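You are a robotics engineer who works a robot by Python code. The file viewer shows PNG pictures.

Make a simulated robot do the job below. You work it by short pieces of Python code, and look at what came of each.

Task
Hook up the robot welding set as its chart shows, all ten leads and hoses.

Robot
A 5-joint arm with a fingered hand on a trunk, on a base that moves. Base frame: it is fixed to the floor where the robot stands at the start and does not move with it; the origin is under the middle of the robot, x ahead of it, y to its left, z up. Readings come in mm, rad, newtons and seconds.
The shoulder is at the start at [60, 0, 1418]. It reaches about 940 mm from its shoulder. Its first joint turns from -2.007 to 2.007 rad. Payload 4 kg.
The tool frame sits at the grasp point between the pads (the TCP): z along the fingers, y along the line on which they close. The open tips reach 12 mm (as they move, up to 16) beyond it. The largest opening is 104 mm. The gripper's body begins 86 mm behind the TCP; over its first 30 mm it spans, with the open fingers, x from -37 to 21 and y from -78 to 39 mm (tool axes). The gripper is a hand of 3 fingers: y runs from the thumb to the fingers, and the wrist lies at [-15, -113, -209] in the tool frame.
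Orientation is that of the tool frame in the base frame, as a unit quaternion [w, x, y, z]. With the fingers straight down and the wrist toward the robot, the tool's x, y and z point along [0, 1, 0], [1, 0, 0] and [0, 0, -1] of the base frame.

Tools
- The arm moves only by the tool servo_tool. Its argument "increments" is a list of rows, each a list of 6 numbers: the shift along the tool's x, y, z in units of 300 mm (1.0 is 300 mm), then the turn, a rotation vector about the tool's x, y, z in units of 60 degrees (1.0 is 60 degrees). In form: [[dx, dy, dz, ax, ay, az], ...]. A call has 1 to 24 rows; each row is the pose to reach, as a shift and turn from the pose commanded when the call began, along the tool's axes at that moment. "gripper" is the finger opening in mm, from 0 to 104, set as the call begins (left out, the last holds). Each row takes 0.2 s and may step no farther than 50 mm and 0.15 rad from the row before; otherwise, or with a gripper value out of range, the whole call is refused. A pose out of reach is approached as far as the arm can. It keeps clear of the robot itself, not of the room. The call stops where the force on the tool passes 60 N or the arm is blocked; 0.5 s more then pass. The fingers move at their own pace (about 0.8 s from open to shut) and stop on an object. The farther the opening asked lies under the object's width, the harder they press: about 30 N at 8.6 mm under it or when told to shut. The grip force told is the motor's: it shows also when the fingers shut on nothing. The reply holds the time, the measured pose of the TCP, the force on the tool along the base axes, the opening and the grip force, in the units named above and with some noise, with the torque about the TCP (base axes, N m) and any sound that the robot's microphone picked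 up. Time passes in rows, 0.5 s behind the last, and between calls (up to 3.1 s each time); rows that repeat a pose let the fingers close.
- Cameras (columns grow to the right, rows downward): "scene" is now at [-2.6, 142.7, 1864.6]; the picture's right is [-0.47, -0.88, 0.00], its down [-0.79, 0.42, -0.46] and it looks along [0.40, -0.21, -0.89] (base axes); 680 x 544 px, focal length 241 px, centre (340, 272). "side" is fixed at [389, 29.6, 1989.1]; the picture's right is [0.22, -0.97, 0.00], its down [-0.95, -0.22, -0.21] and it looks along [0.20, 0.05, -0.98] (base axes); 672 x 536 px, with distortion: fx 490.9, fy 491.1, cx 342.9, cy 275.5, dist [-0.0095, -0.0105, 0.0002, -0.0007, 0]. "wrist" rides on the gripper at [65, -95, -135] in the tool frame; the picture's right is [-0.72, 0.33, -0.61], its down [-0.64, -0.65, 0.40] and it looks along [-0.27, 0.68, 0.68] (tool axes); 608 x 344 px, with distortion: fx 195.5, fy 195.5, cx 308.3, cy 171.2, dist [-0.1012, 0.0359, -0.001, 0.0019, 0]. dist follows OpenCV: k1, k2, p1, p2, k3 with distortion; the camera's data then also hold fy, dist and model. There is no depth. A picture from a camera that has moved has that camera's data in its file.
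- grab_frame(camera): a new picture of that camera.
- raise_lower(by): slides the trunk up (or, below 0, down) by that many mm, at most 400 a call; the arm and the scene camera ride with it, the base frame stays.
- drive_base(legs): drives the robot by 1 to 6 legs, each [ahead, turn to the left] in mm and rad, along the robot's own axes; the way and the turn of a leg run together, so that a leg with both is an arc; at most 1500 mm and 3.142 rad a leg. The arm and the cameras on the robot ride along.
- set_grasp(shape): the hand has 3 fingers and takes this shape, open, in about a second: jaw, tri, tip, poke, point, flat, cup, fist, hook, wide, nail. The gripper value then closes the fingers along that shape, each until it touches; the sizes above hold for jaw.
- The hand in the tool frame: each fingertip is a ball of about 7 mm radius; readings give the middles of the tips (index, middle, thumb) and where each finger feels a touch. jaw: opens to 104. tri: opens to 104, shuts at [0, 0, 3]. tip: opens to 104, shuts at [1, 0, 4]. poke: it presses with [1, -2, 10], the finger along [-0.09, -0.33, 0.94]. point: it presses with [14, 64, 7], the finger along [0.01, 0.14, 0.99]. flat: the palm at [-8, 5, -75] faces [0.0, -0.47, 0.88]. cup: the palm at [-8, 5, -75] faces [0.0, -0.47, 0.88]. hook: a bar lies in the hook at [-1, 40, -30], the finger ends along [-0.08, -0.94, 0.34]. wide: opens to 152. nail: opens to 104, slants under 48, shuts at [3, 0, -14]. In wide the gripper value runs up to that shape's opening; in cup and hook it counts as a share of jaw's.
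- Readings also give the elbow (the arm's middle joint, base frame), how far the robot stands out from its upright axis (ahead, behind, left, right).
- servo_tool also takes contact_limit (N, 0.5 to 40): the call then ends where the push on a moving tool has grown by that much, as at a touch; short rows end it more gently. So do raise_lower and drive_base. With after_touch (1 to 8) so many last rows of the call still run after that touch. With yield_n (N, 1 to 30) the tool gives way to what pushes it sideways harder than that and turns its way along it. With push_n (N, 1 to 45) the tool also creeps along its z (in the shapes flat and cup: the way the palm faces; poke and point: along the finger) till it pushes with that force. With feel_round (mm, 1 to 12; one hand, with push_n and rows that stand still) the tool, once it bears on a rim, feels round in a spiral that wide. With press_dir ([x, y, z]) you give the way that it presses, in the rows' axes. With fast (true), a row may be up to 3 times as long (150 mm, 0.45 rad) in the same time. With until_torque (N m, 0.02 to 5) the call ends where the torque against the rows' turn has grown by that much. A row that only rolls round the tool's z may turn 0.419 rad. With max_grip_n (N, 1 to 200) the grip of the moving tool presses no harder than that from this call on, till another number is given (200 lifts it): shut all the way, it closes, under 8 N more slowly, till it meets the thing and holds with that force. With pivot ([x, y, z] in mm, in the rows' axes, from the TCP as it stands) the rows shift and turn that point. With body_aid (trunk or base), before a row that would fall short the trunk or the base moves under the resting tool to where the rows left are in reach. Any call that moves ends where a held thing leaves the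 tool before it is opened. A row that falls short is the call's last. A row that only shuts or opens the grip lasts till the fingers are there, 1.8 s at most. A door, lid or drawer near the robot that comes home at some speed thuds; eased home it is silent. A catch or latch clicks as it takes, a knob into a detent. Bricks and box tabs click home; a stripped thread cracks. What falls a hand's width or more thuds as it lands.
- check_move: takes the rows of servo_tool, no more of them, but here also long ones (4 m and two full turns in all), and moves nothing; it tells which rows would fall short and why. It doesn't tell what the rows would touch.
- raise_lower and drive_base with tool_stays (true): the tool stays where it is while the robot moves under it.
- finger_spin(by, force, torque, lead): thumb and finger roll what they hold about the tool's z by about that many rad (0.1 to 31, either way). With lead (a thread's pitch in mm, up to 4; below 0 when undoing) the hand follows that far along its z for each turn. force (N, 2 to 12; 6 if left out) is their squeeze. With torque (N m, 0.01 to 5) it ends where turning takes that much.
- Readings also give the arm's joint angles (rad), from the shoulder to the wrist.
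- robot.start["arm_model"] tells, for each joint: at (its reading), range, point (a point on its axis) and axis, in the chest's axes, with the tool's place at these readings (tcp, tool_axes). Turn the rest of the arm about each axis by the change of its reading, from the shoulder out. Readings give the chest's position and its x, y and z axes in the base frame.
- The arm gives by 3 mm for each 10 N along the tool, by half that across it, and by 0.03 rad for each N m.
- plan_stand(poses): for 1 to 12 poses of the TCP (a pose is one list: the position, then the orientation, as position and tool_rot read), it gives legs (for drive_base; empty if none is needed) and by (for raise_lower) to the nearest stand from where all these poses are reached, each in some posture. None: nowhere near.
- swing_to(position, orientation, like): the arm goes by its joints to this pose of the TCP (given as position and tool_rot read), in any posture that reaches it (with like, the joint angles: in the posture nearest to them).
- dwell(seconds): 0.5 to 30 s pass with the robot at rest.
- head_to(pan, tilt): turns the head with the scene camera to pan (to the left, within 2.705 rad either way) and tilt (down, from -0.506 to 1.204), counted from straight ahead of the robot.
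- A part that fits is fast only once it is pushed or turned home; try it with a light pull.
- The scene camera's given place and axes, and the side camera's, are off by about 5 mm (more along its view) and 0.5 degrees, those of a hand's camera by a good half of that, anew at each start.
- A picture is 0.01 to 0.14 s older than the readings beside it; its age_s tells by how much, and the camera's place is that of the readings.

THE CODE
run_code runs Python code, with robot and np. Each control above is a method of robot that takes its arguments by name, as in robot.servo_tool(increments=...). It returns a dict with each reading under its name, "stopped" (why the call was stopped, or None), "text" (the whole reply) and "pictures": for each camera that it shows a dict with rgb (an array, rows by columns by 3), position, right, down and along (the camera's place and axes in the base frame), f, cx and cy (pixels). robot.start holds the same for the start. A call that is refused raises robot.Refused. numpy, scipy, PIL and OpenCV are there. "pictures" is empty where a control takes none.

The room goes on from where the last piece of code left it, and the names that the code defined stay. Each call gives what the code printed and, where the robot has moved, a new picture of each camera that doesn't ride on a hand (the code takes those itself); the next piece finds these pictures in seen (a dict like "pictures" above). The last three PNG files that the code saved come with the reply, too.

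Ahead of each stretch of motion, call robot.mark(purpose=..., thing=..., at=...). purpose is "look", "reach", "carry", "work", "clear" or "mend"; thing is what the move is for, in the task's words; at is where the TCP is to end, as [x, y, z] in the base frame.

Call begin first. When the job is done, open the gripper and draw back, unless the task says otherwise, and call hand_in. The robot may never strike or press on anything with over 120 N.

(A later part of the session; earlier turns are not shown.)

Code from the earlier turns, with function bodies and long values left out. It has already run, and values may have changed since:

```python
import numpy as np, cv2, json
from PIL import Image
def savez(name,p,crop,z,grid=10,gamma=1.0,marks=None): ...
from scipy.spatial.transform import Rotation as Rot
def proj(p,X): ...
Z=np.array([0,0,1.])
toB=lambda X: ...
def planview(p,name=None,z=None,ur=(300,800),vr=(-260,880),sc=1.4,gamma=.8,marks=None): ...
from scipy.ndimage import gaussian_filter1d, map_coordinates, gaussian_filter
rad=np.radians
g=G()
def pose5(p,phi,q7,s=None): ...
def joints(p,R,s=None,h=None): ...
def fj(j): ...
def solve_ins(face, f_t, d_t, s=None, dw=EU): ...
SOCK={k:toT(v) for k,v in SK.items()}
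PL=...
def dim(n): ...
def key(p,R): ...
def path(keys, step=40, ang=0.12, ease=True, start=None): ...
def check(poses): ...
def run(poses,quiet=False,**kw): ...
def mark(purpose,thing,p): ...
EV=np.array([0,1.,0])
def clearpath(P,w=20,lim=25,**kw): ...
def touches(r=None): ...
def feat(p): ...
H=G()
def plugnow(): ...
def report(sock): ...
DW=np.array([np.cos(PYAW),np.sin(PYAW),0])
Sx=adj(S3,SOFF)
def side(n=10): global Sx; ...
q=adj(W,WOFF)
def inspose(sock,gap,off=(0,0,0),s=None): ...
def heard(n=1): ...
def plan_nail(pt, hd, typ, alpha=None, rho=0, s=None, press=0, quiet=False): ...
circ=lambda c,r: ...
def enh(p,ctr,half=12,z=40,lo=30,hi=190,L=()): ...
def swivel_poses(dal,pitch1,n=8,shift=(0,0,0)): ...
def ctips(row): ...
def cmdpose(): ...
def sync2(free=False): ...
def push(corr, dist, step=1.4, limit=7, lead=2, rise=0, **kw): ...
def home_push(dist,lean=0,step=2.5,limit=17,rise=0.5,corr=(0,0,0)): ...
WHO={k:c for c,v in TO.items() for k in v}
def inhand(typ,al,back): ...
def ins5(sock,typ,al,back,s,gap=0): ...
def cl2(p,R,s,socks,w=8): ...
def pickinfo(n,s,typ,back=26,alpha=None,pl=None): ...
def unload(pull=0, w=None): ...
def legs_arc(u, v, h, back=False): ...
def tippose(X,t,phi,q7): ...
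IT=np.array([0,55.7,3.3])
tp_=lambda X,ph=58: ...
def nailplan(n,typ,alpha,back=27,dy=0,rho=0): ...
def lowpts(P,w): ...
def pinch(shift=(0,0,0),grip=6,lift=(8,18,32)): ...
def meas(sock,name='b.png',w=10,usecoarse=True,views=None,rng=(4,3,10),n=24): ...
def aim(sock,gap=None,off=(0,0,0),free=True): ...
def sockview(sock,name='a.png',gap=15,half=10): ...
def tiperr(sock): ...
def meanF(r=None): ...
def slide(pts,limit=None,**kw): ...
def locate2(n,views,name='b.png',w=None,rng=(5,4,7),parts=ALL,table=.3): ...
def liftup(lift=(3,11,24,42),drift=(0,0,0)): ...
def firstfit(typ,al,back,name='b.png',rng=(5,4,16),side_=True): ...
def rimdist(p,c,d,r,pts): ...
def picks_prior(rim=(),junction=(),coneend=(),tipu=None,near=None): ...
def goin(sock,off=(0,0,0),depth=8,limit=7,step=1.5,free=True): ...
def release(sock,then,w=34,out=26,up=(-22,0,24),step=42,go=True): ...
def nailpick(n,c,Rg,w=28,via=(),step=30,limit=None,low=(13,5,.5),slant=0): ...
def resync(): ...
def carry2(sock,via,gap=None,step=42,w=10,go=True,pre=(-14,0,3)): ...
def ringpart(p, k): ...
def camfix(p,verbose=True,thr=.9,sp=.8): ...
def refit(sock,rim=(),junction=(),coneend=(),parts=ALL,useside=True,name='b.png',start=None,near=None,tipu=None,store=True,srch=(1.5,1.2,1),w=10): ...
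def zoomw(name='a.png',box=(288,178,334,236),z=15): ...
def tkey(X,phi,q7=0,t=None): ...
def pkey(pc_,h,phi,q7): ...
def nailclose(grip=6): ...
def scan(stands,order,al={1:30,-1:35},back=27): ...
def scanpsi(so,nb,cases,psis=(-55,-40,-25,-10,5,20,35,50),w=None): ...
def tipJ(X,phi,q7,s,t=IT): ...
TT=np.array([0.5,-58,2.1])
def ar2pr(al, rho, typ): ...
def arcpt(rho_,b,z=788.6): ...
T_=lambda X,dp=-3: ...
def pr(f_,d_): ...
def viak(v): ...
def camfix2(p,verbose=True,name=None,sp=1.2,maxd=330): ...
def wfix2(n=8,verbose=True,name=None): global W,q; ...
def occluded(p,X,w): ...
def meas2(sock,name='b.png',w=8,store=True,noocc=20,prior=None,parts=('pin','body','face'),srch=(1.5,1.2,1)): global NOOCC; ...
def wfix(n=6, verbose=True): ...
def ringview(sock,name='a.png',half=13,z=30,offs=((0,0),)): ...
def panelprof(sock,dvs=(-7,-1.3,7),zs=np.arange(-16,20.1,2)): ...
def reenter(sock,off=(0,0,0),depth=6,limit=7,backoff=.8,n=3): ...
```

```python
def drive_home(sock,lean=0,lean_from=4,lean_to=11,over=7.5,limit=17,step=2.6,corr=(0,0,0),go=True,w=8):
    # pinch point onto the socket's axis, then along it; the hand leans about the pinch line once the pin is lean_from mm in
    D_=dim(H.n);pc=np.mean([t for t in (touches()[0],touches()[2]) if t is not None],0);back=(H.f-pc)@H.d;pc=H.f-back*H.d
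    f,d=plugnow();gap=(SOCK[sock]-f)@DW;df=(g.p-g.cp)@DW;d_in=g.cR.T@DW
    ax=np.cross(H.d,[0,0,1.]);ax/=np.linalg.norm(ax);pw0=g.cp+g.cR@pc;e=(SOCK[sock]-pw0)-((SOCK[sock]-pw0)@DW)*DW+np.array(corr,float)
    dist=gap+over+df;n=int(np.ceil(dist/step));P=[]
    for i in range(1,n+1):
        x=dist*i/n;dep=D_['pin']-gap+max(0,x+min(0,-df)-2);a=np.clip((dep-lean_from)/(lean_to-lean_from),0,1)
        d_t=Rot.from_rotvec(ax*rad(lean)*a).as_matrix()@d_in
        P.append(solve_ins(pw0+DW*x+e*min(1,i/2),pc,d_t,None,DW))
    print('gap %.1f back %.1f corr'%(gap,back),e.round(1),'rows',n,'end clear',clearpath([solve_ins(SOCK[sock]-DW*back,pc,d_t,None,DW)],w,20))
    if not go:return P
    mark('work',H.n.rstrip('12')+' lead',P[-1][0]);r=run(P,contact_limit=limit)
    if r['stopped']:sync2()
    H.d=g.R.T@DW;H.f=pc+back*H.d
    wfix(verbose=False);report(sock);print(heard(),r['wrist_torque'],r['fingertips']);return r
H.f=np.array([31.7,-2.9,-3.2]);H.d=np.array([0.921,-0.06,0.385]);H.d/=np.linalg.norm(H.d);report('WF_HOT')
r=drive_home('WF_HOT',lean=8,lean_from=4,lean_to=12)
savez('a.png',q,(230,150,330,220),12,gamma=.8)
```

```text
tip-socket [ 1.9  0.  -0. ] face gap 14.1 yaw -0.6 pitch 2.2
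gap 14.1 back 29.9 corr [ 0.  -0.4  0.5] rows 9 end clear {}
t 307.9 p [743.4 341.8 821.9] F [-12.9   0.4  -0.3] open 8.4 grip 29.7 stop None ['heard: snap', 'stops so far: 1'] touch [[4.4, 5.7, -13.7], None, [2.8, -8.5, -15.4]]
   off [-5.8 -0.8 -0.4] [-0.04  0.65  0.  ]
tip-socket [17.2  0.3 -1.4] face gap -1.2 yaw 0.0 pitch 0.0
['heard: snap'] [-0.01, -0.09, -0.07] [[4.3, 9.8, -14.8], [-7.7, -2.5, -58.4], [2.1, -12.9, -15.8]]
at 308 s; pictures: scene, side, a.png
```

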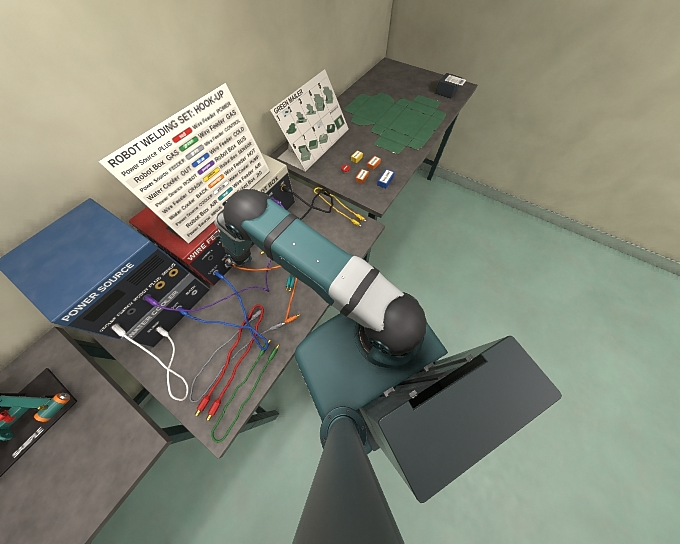

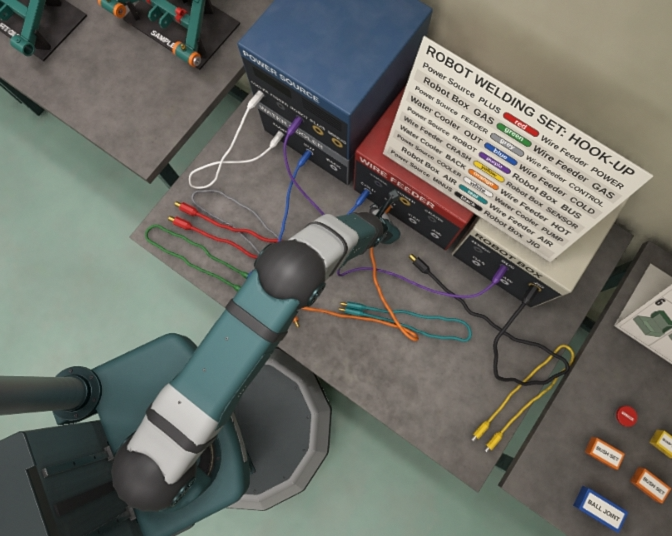

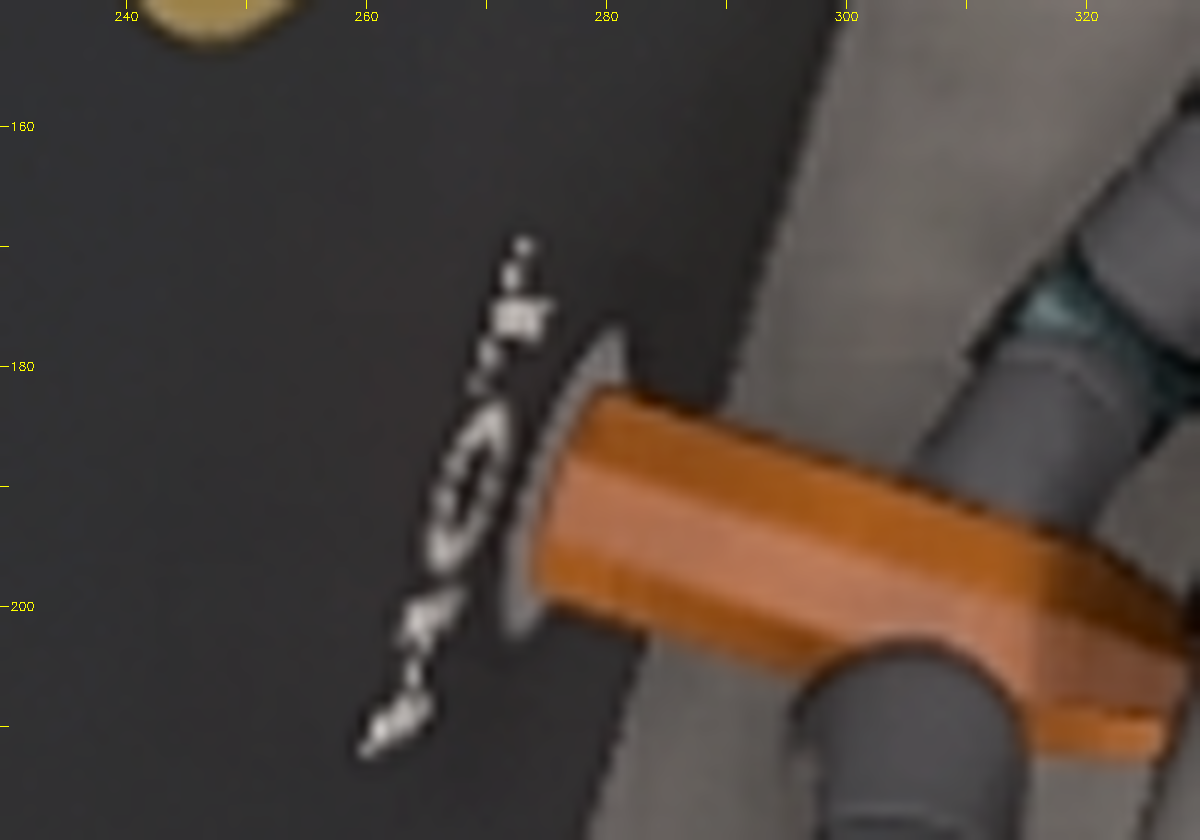

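```python
ph,q7,_=ar2pr(20,14,1);print(ph,q7)
hv=tkey((425,405,835),ph,q7,TT)
ok=release('WF_HOT',then=[np.r_[620,370,890,rad(62),rad(75)],hv],w=22,go=False)
print(fj(joints(hv[:3],pose5(hv[:3],hv[3],hv[4]))),hv[:3])
hv=tkey((445,405,835),ph+4,q7+6,TT)
ok=release('WF_HOT',then=[np.r_[620,370,890,rad(62),rad(75)],hv],w=22)
if ok:
    wfix();resync();side(16);print(fj(joints(g.p,g.R)))
    planview(Sx,'a.png',ur=(300,800),vr=(-260,880),sc=1.4);savez('b.png',q,(0,0,608,344),2.5,gamma=.8);planview(q,'c.png',ur=(330,560),vr=(280,540),sc=4.5)
```

```text
35.632690067756826 24.09605853790192
21 {} every row is in reach

NOT RUN
D313 r213 radial5 j1 34 j2 1.14 j4 2.43 j6 -1.37 roll24 pitch36 [478.742 389.787 850.78 ]
20 {} every row is in reach

t 308.6 p [742.4 342.6 821.5] F [-3.1 -0.1 -1.8] open 7.9 grip 29.2 stop None ['stops so far: 1'] touch [[3.7, 5.9, -14.0], None, [4.3, -9.3, -13.6]]
  unloaded F [-3.1 -0.1 -1.8]
t 313.4 p [499.2 382.3 845.1] F [-0.2 -1.1 -0.6] open 22.7 grip 0.0 stop None ['stops so far: 1'] touch [None, None, None]
   off [ 1.1 -1.7 -0.2] [-0.25  0.17 -0.14]
camfix rings 5 (0 part) labels 11 [ 0.64  0.26 -0.18] sd [0.33 0.32 0.27] max res 1.5
D331 r241 radial3 j1 32 j2 1.10 j4 2.37 j6 -1.20 roll30 pitch40
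at 313 s; pictures: scene, side, a.png, b.png, c.png
```

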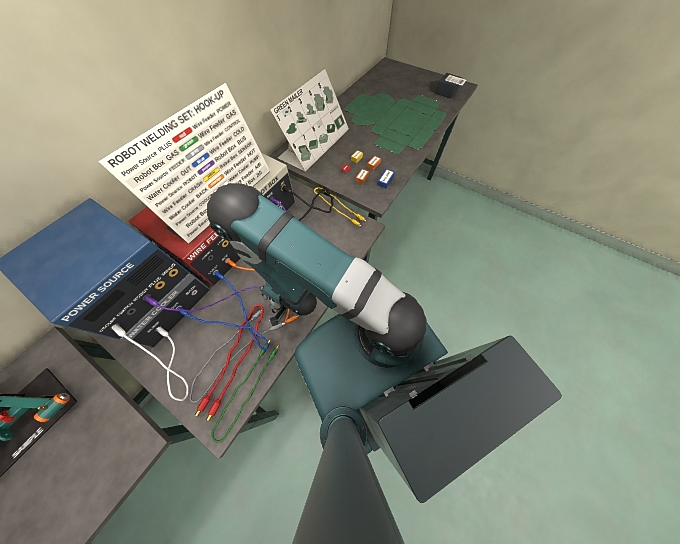

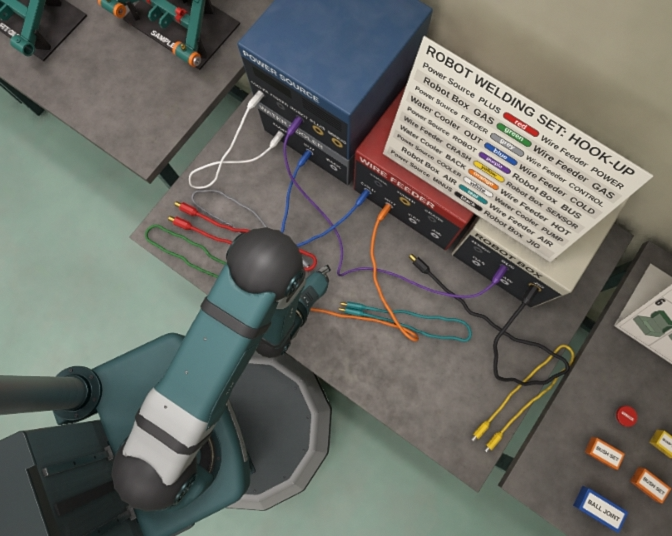

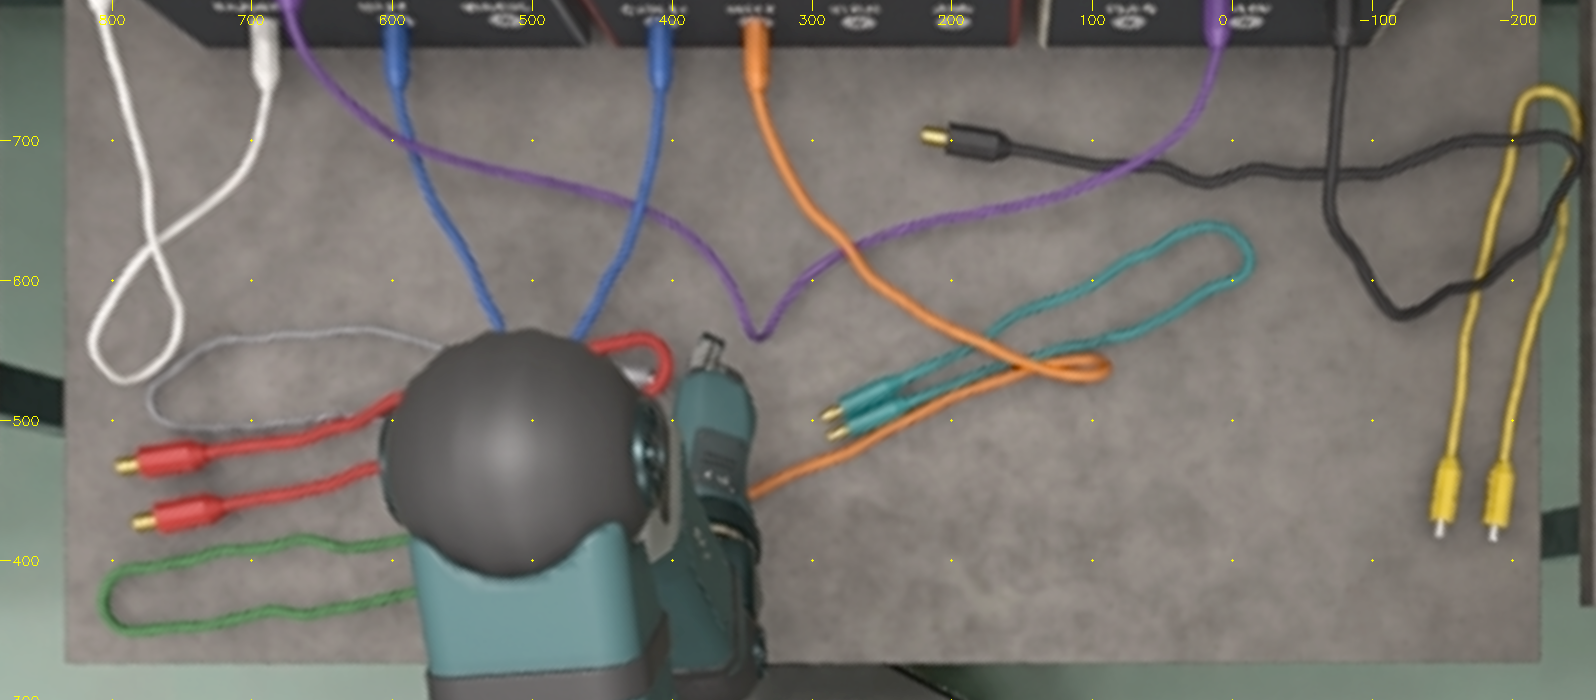

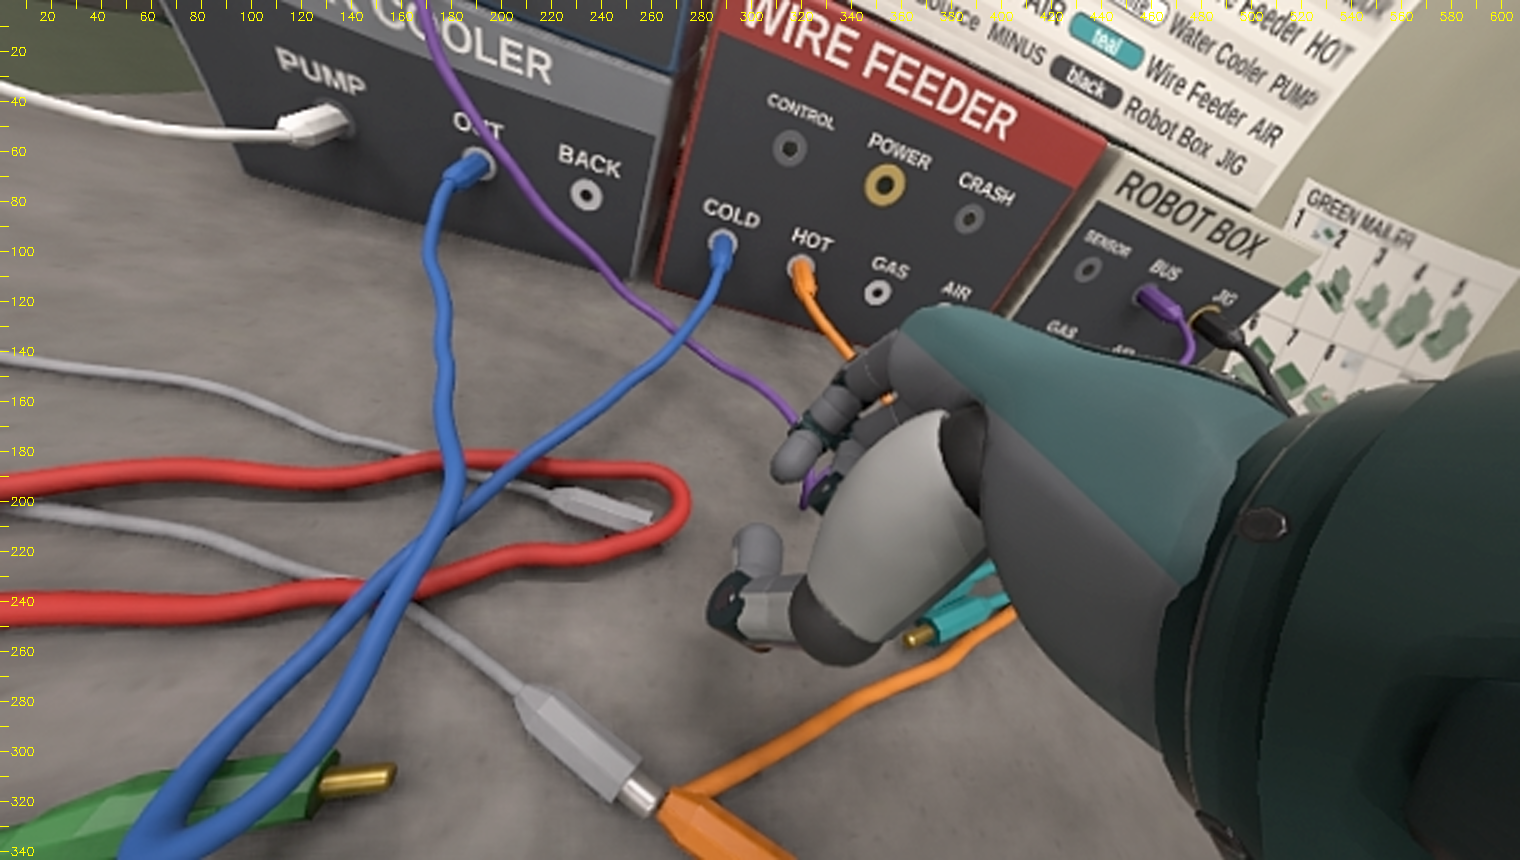

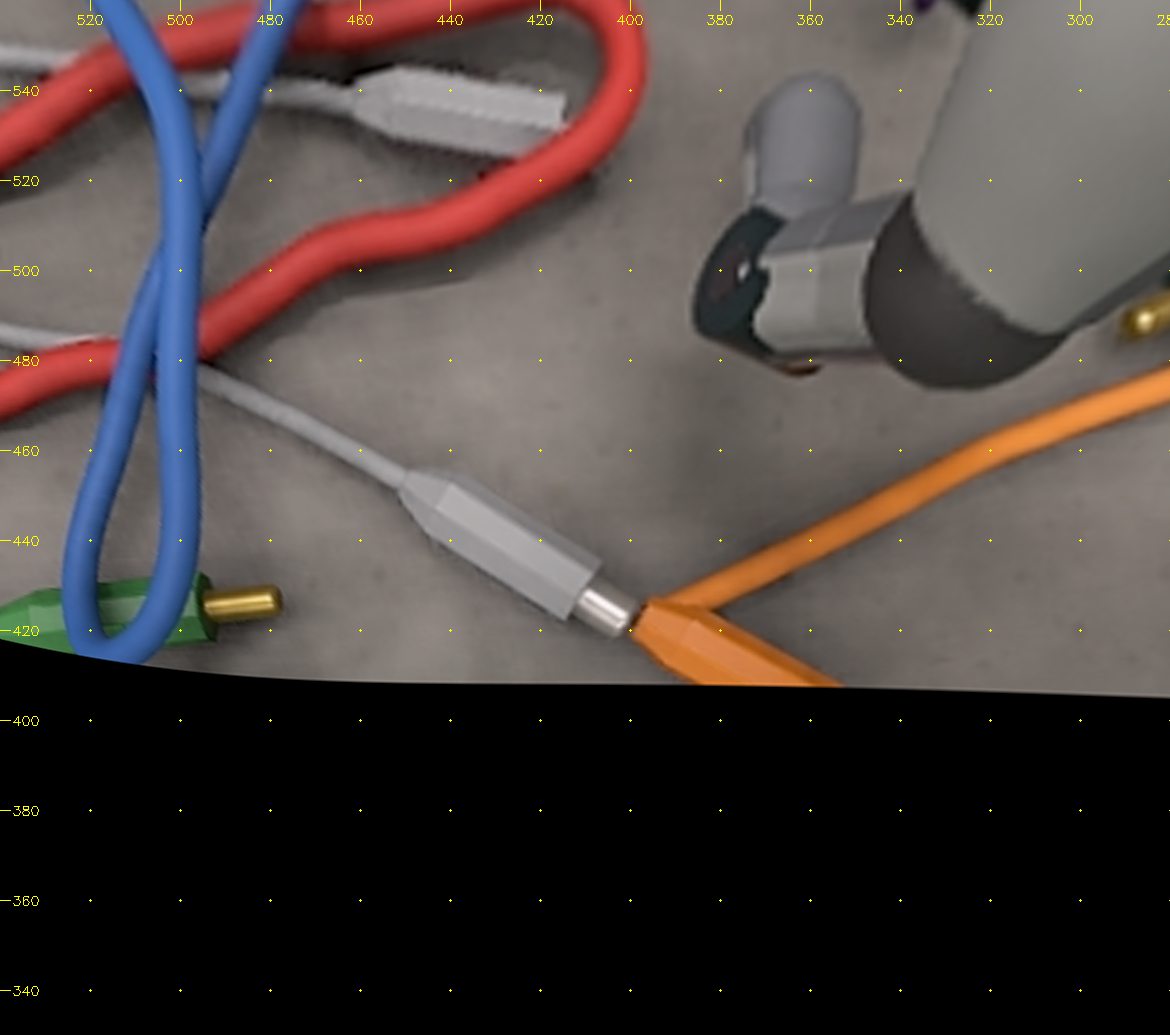

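```python
T_=lambda X,dp=0:tkey(X,ph+dp,q7,TT)
ks=[T_((416,420,812),1),T_((412,424,792))]
P=path(ks,step=20)
ks2=[T_((420,421,789.6)),T_((445,413,789.6)),T_((472,412,789.6))]
P+=path(ks2,step=14,start=ks[-1],ease=False)
P+=path([T_((466,408,803)),T_((435,372,811)),T_((418,357,806))],step=22,start=ks2[-1])
ck=check(P);print(len(P),ck[:125],[round(joints(*x)['D']) for x in P],[round((p_+R_@IT)[2]) for p_,R_ in P])
if ck.startswith('every'):
    mark('work','orange hose',P[-1][0]);run(P,gripper=100);wfix();resync();side(10)
    savez('b.png',q,(0,0,608,344),2.5,gamma=.8);planview(q,'a.png',ur=(330,560),vr=(280,540),sc=4.5);print((g.p+g.R@TT).round(1))
```

```text
18 every row is in reach
fingertips at the last pose, as now bent (base frame): [[569.0, 120.0, 840.0], [534.0, 125.0, 861.0], [ [328, 325, 326, 332, 339, 343, 350, 357, 364, 372, 380, 372, 358, 348, 340, 332, 328, 327] [850, 848, 842, 832, 823, 818, 816, 816, 816, 816, 816, 824, 833, 836, 837, 837, 834, 832]
t 317.3 p [468.3 335.3 821.3] F [-0.1  0.1 -0.4] open 93.5 grip 0.0 stop None ['stops so far: 1'] touch [None, None, None]
   off [-0.6  1.1 -0.5] [ 0.02  0.25 -0.03]
camfix rings 5 (0 part) labels 9 [ 0.61  0.02 -0.51] sd [0.39 0.33 0.29] max res 0.9
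[416.8 357.8 806.2]
at 318 s; pictures: scene, side, b.png, a.png
```

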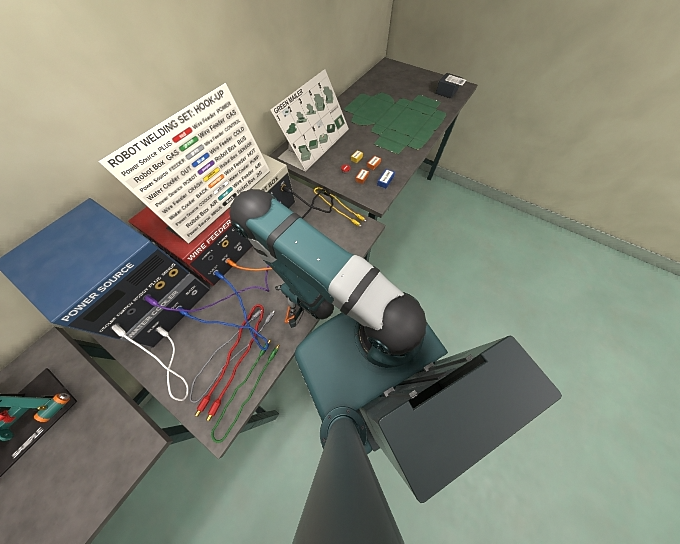

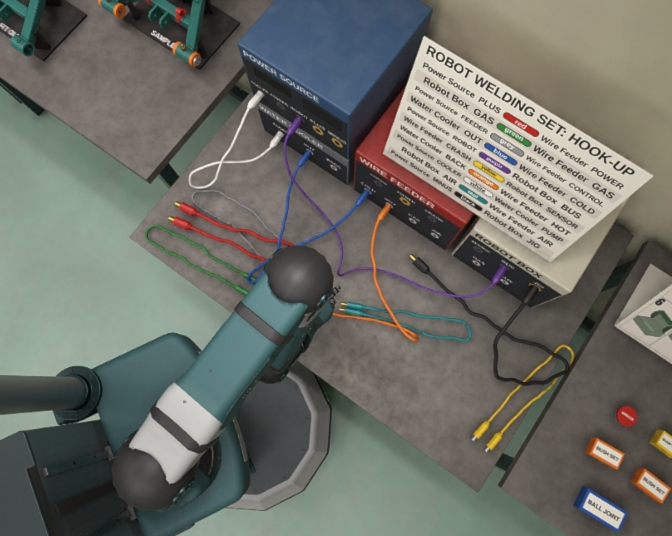

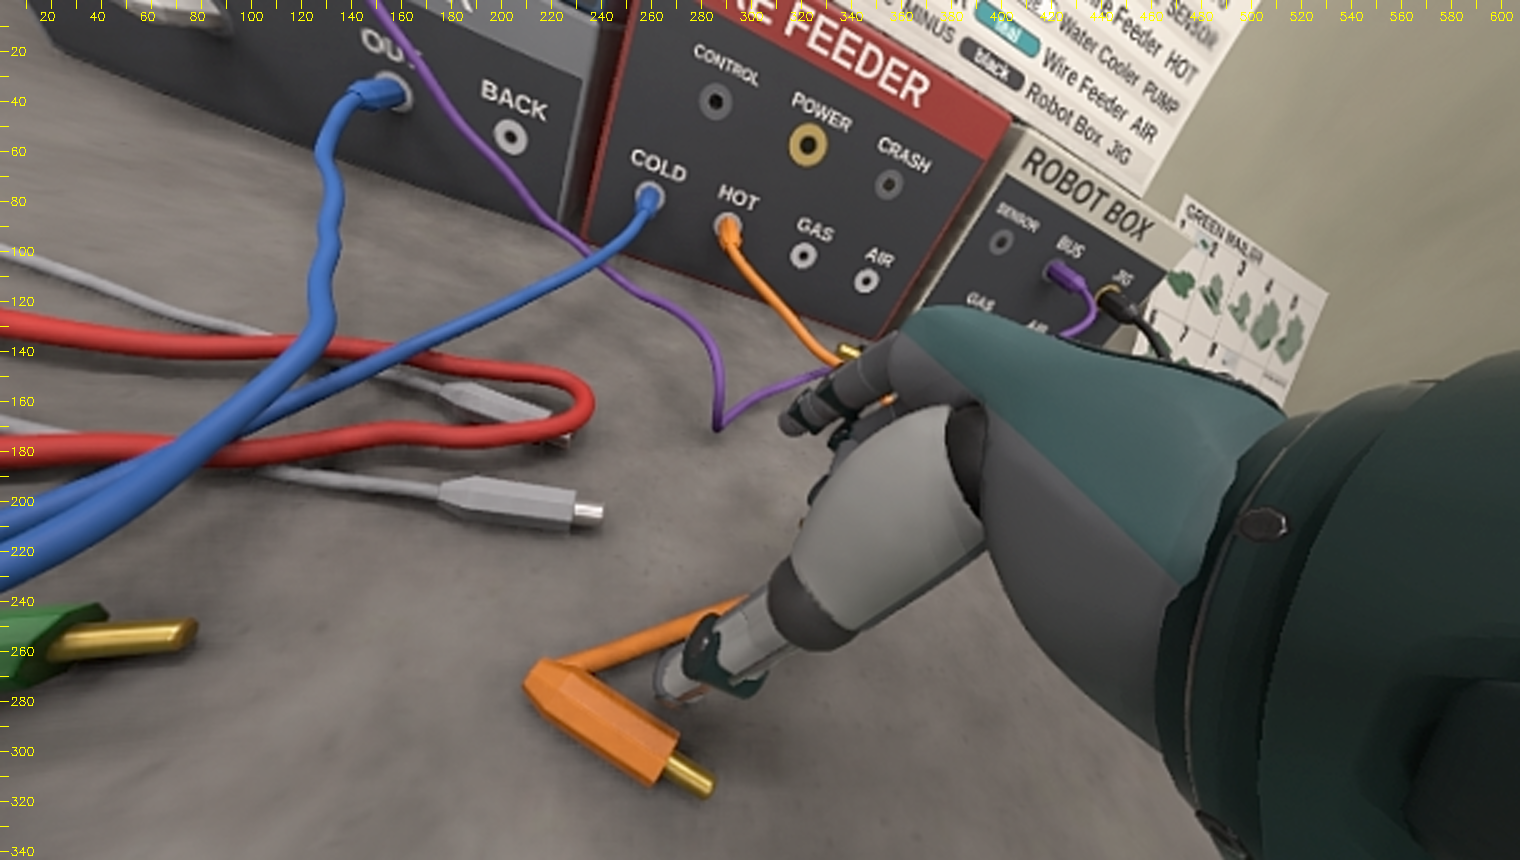

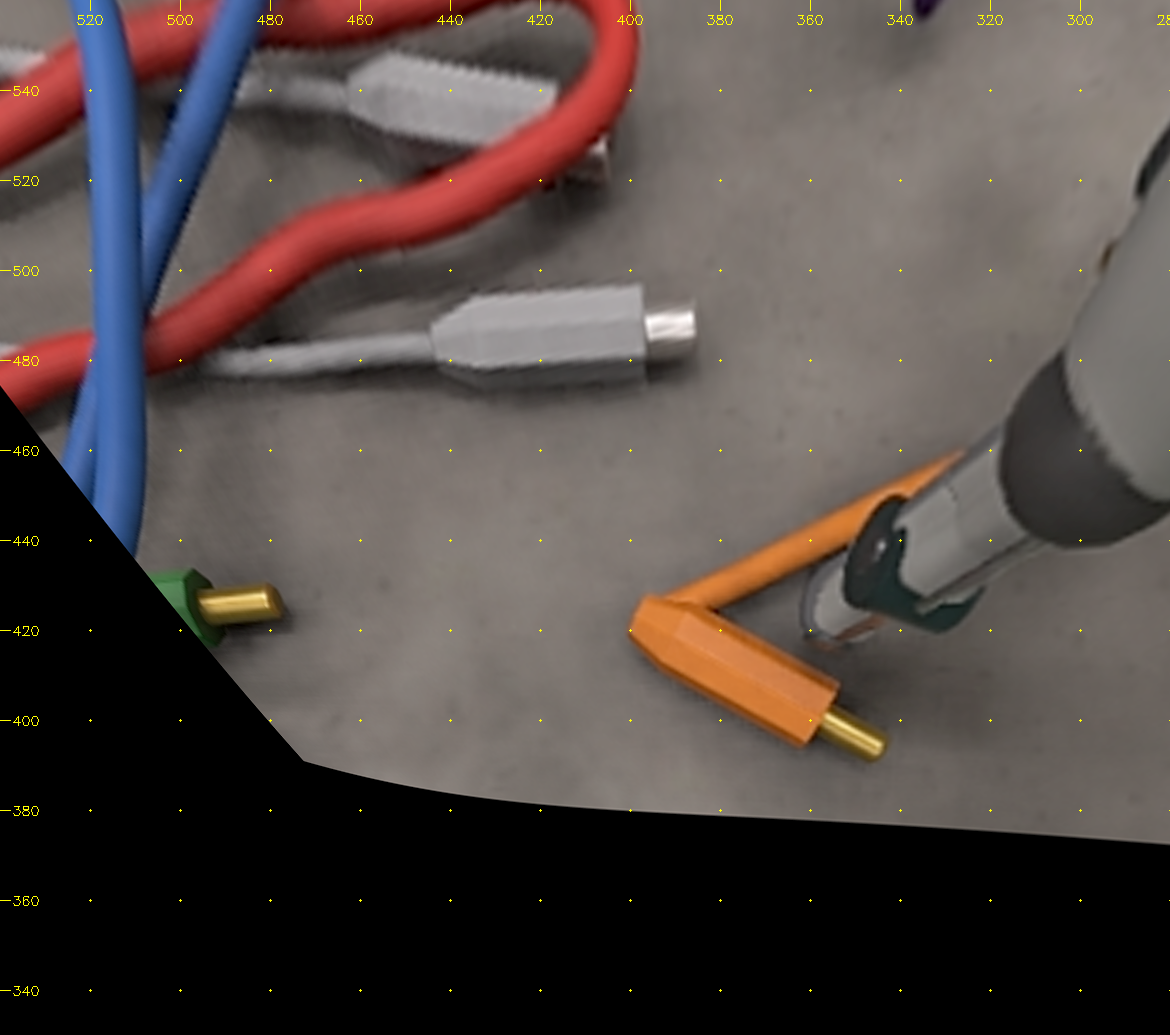

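```python
tail=np.array([422,396.5])
P=path([T_((419,358,797)),T_((417.5,358.5,790.5))],step=10,ease=False)
ks2=[T_(arcpt(38,b,789.6)) for b in(-106,-130,-155,-180,-205,-230,-258)]
P+=path(ks2,step=10,start=T_((417.5,358.5,790.5)),ease=False)
c,Rg=plan_nail(tail+16*np.array([np.cos(rad(80)),np.sin(rad(80))]),rad(80),1,29);kg=key(c,Rg)
P+=path([T_(arcpt(38,112,802)),kg+[0,0,33,0,0]],step=22,start=ks2[-1])
ck=check(P);print(len(P),ck[:200],[round(joints(*x)['D']) for x in P],[round((p_+R_@IT)[2]) for p_,R_ in P],[round((p_+R_@TT)[2]) for p_,R_ in P])
if ck.startswith('every'):
    mark('work','orange hose',P[-1][0]);run(P);wfix();resync();side(10)
    savez('b.png',q,(0,0,608,344),2.5,gamma=.8);planview(q,'a.png',ur=(330,560),vr=(280,540),sc=4.5)
```

```text
alpha 29.0 turn -13.5 D344 r185 radial9 j1 38 j2 1.37 j4 2.33 j6 -1.35 roll43 pitch44 TCP [426.8 417.  775.2]
20 every row is in reach
fingertips at the last pose, as now bent (base frame): [[593.0, 186.0, 806.0], [529.0, 206.0, 845.0], [514.0, 267.0, 807.0]] [334, 339, 335, 331, 327, 325, 325, 325, 326, 329, 332, 336, 342, 347, 338, 326, 321, 318, 317, 317] [825, 817, 816, 816, 816, 816, 816, 816, 816, 816, 816, 816, 816, 816, 825, 826, 820, 814, 808, 805] [798, 790, 790, 790, 790, 790, 790, 790, 790, 790, 790, 790, 790, 790, 799, 804, 805, 806, 807, 807]
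t 324.1 p [428.6 416.6 808.3] F [0.4 0.5 0.4] open 93.5 grip 0.1 stop None ['stops so far: 1'] touch [None, None, None]
   off [ 1.8 -0.4  0.1] [-0.18 -0.09  0.04]
camfix rings 1 (0 part) labels 2 [ 0.2  -0.08  0.15] sd [0.44 0.59 0.72] max res 1.3
at 324 s; pictures: scene, side, b.png, a.png
```

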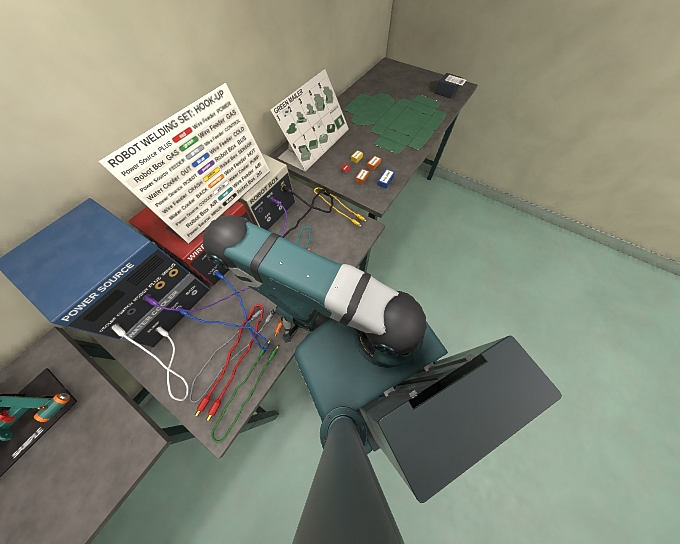

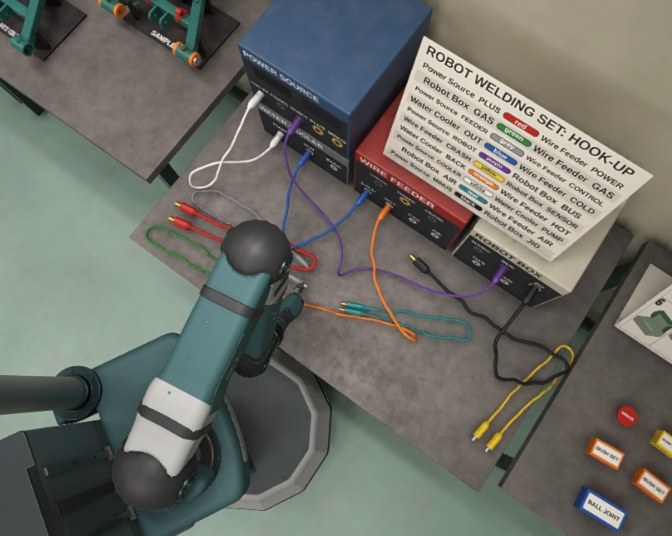

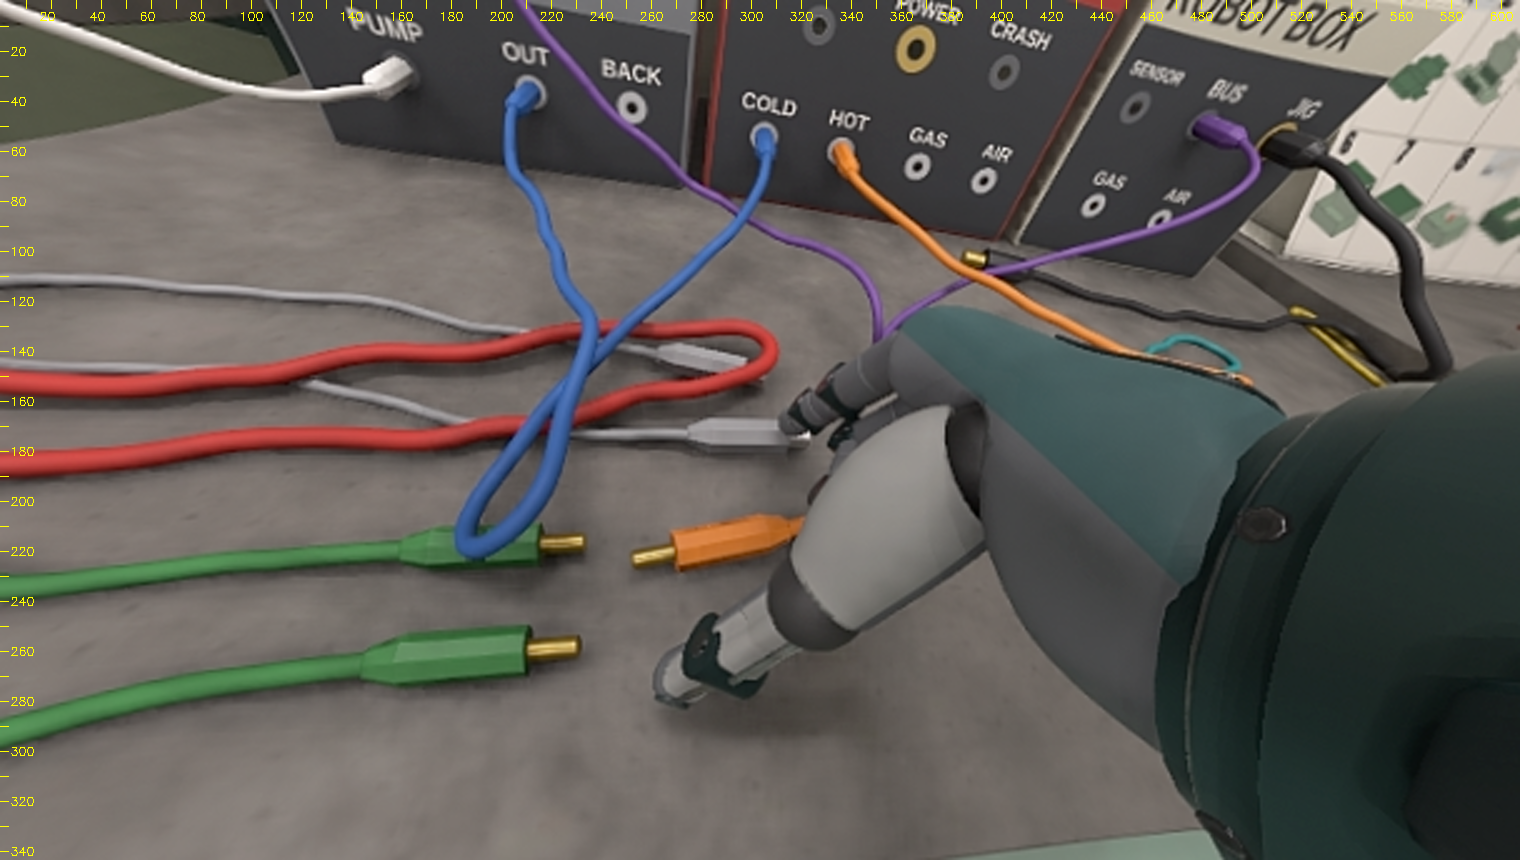

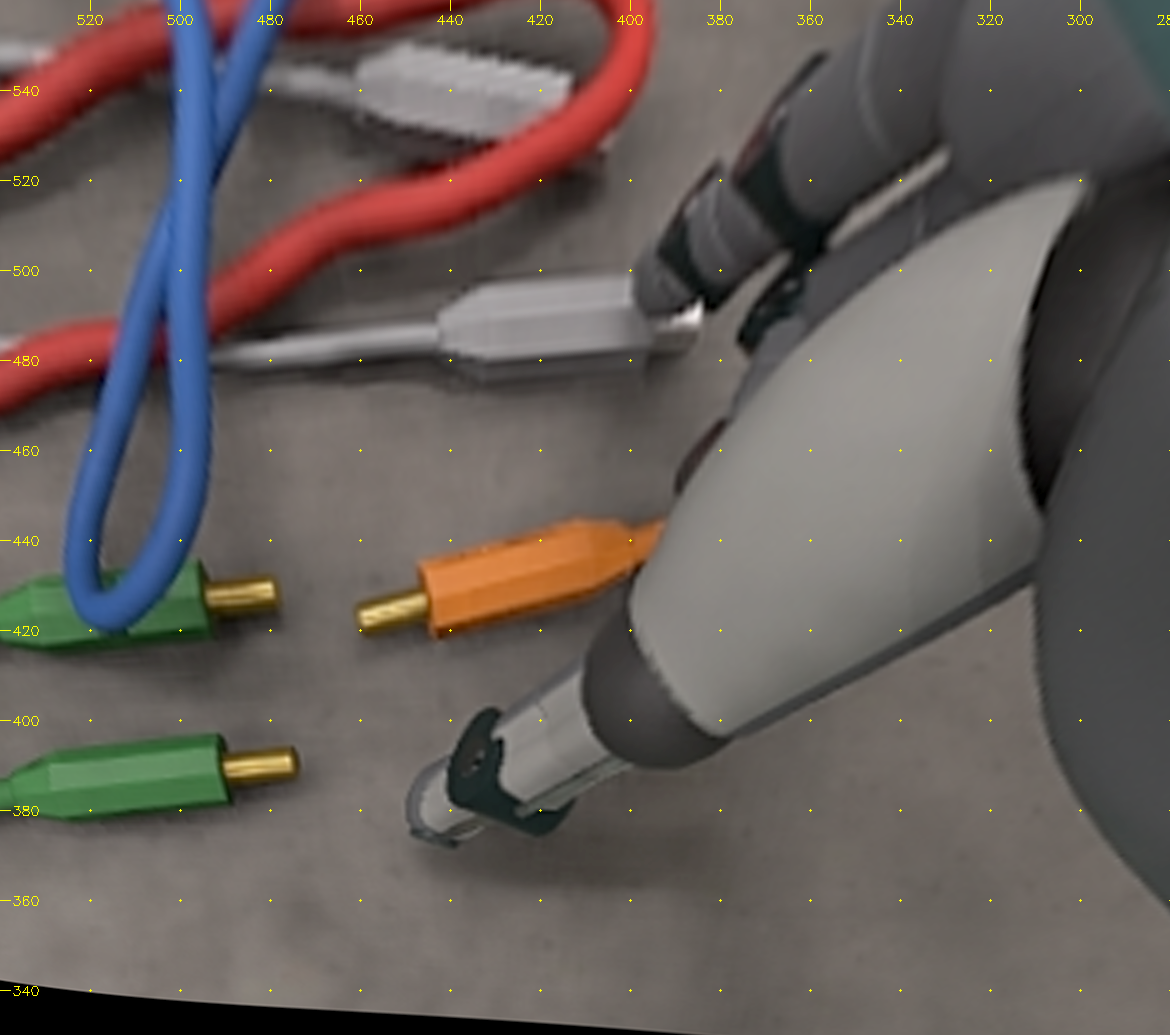

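```python
PL['orange2']=(426.5,445,104)
f,d=locate2('orange2',[q],name='c.png',w=100,rng=(4,3,6));print(PL['orange2'])
def nailpick(n,c,Rg,w=28,via=(),step=30,low=(13,5,.5),slant=0,top=24,grip=6):
    kg=key(c,Rg);yh=Rg[:,1]*[1,1,0];yh/=np.linalg.norm(yh)
    P=path(list(via)+[kg+np.r_[Z*top-yh*slant,0,0]],step=step);Q=[(c+Z*h-yh*slant*min(1,h/16),Rg) for h in low]
    ck=check(P+Q);assert ck.startswith('every'),ck
    H.n=n;mark('reach',n.rstrip('12')+' lead',c)
    r=run(P+Q,gripper=w,quiet=True)
    print('  at table F',g.F.round(1),'z %.1f plan %.1f'%(g.p[2],c[2]),touches())
    if g.p[2]>c[2]+3.5 or g.F[2]>8:print('HIGH');return None
    pd=[float(x) for x in g.cR.T@-Z]
    r=run([(g.cp,g.cR)]*2,push_n=3,press_dir=pd,quiet=True);print('  pressed F',meanF().round(1),'z %.1f'%g.p[2],touches())
    if any(t is not None and (t[2]<-17 or abs(t[1])>27) for t in touches()[::2]):print('ODD TOUCH');sync2();return None
    r=run([(g.cp,g.cR)]*4,gripper=0,max_grip_n=grip,push_n=3,press_dir=pd);sync2()
    return r
def gripped(r,lo=8,hi=22):
    tt=touches();return r is not None and lo<r['gripper_width']<hi and tt[0] is not None and tt[2] is not None
c,Rg=nailplan('orange2',1,24,26)
r=nailpick('orange2',c,Rg,w=28,step=20)
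wfix();savez('a.png',q,(230,130,370,270),7,gamma=.8)
if gripped(r):
    liftup(drift=(8,0,0));H.tilt=0;firstfit(1,23,26,side_=False)
```

```text
face [426.5 444.9 786.9] heading 105.0 pitch -0.3 rb 7.3 n [76] rms 0.62 sd [0.2 0.2 0.2 0.4 0.5 0.1]
(np.float64(426.54352701549686), np.float64(444.9088971791505), np.float64(105.03153242799021))
alpha 24.0 turn -33.0 D348 r205 radial10 j1 39 j2 1.31 j4 2.31 j6 -1.24 roll36 pitch47 TCP [434.5 423.5 774.9]
t 327.9 p [433.7 423.6 776.2] F [ 0.4 -0.8  1.4] open 30.6 grip 16.5 stop None ['stops so far: 1'] touch [None, [-11.9, 5.7, -22.5], None]
  at table F [ 0.4 -0.8  1.4] z 776.2 plan 774.9 [None, array([-11.9,   5.7, -22.5]), None]
t 328.7 p [433.7 423.  773.6] F [-0.4  0.6  1.4] open 28.5 grip 0.1 stop None ['mean force: [-0.33, -0.1, 0.42]', 'stops so far: 1'] touch [None, None, [-1.6, -25.2, -6.6]]
  pressed F [-0.3 -0.2  0.4] z 773.6 [None, None, array([ -1.6, -25.2,  -6.6])]
t 330.2 p [434.2 424.2 773.1] F [-1.5  0.5  2.9] open 12.1 grip 4.0 stop None ['mean force: [0.0, 0.02, 2.11]', 'stops so far: 1'] touch [[0.2, 9.0, -11.6], None, [3.5, -10.6, -11.2]]
camfix rings 0 (0 part) labels 2 [1.53 0.13 0.63] sd [0.46 0.68 0.74] max res 0.4
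t 331.9 p [441.4 424.  814.7] F [ 0.1  0.4 -0.5] open 9.6 grip 13.1 stop None ['stops so far: 1'] touch [[1.2, 7.2, -14.1], None, [3.5, -8.3, -14.9]]
   off [-1.2  0.8 -0.2] [-0.3   0.29  0.17]
[[3.2, 12.1, -13.8], [-8.6, -2.7, -59.5], [3.5, -14.7, -14.5]]
camfix rings 3 (0 part) labels 5 [0.85 0.46 0.11] sd [0.44 0.37 0.35] max res 0.7
face [449.  449.2 822.4] heading 72.3 pitch -12.1 rb 7.9 n [54] rms 0.61 sd [0.7 0.2 1.1 1.4 2.  0.1]
in hand [28.1 -0.6  3.8] [ 0.813 -0.005  0.583] alpha 35.6 back 31.6
at 332 s; pictures: scene, side, c.png, a.png, b.png
```

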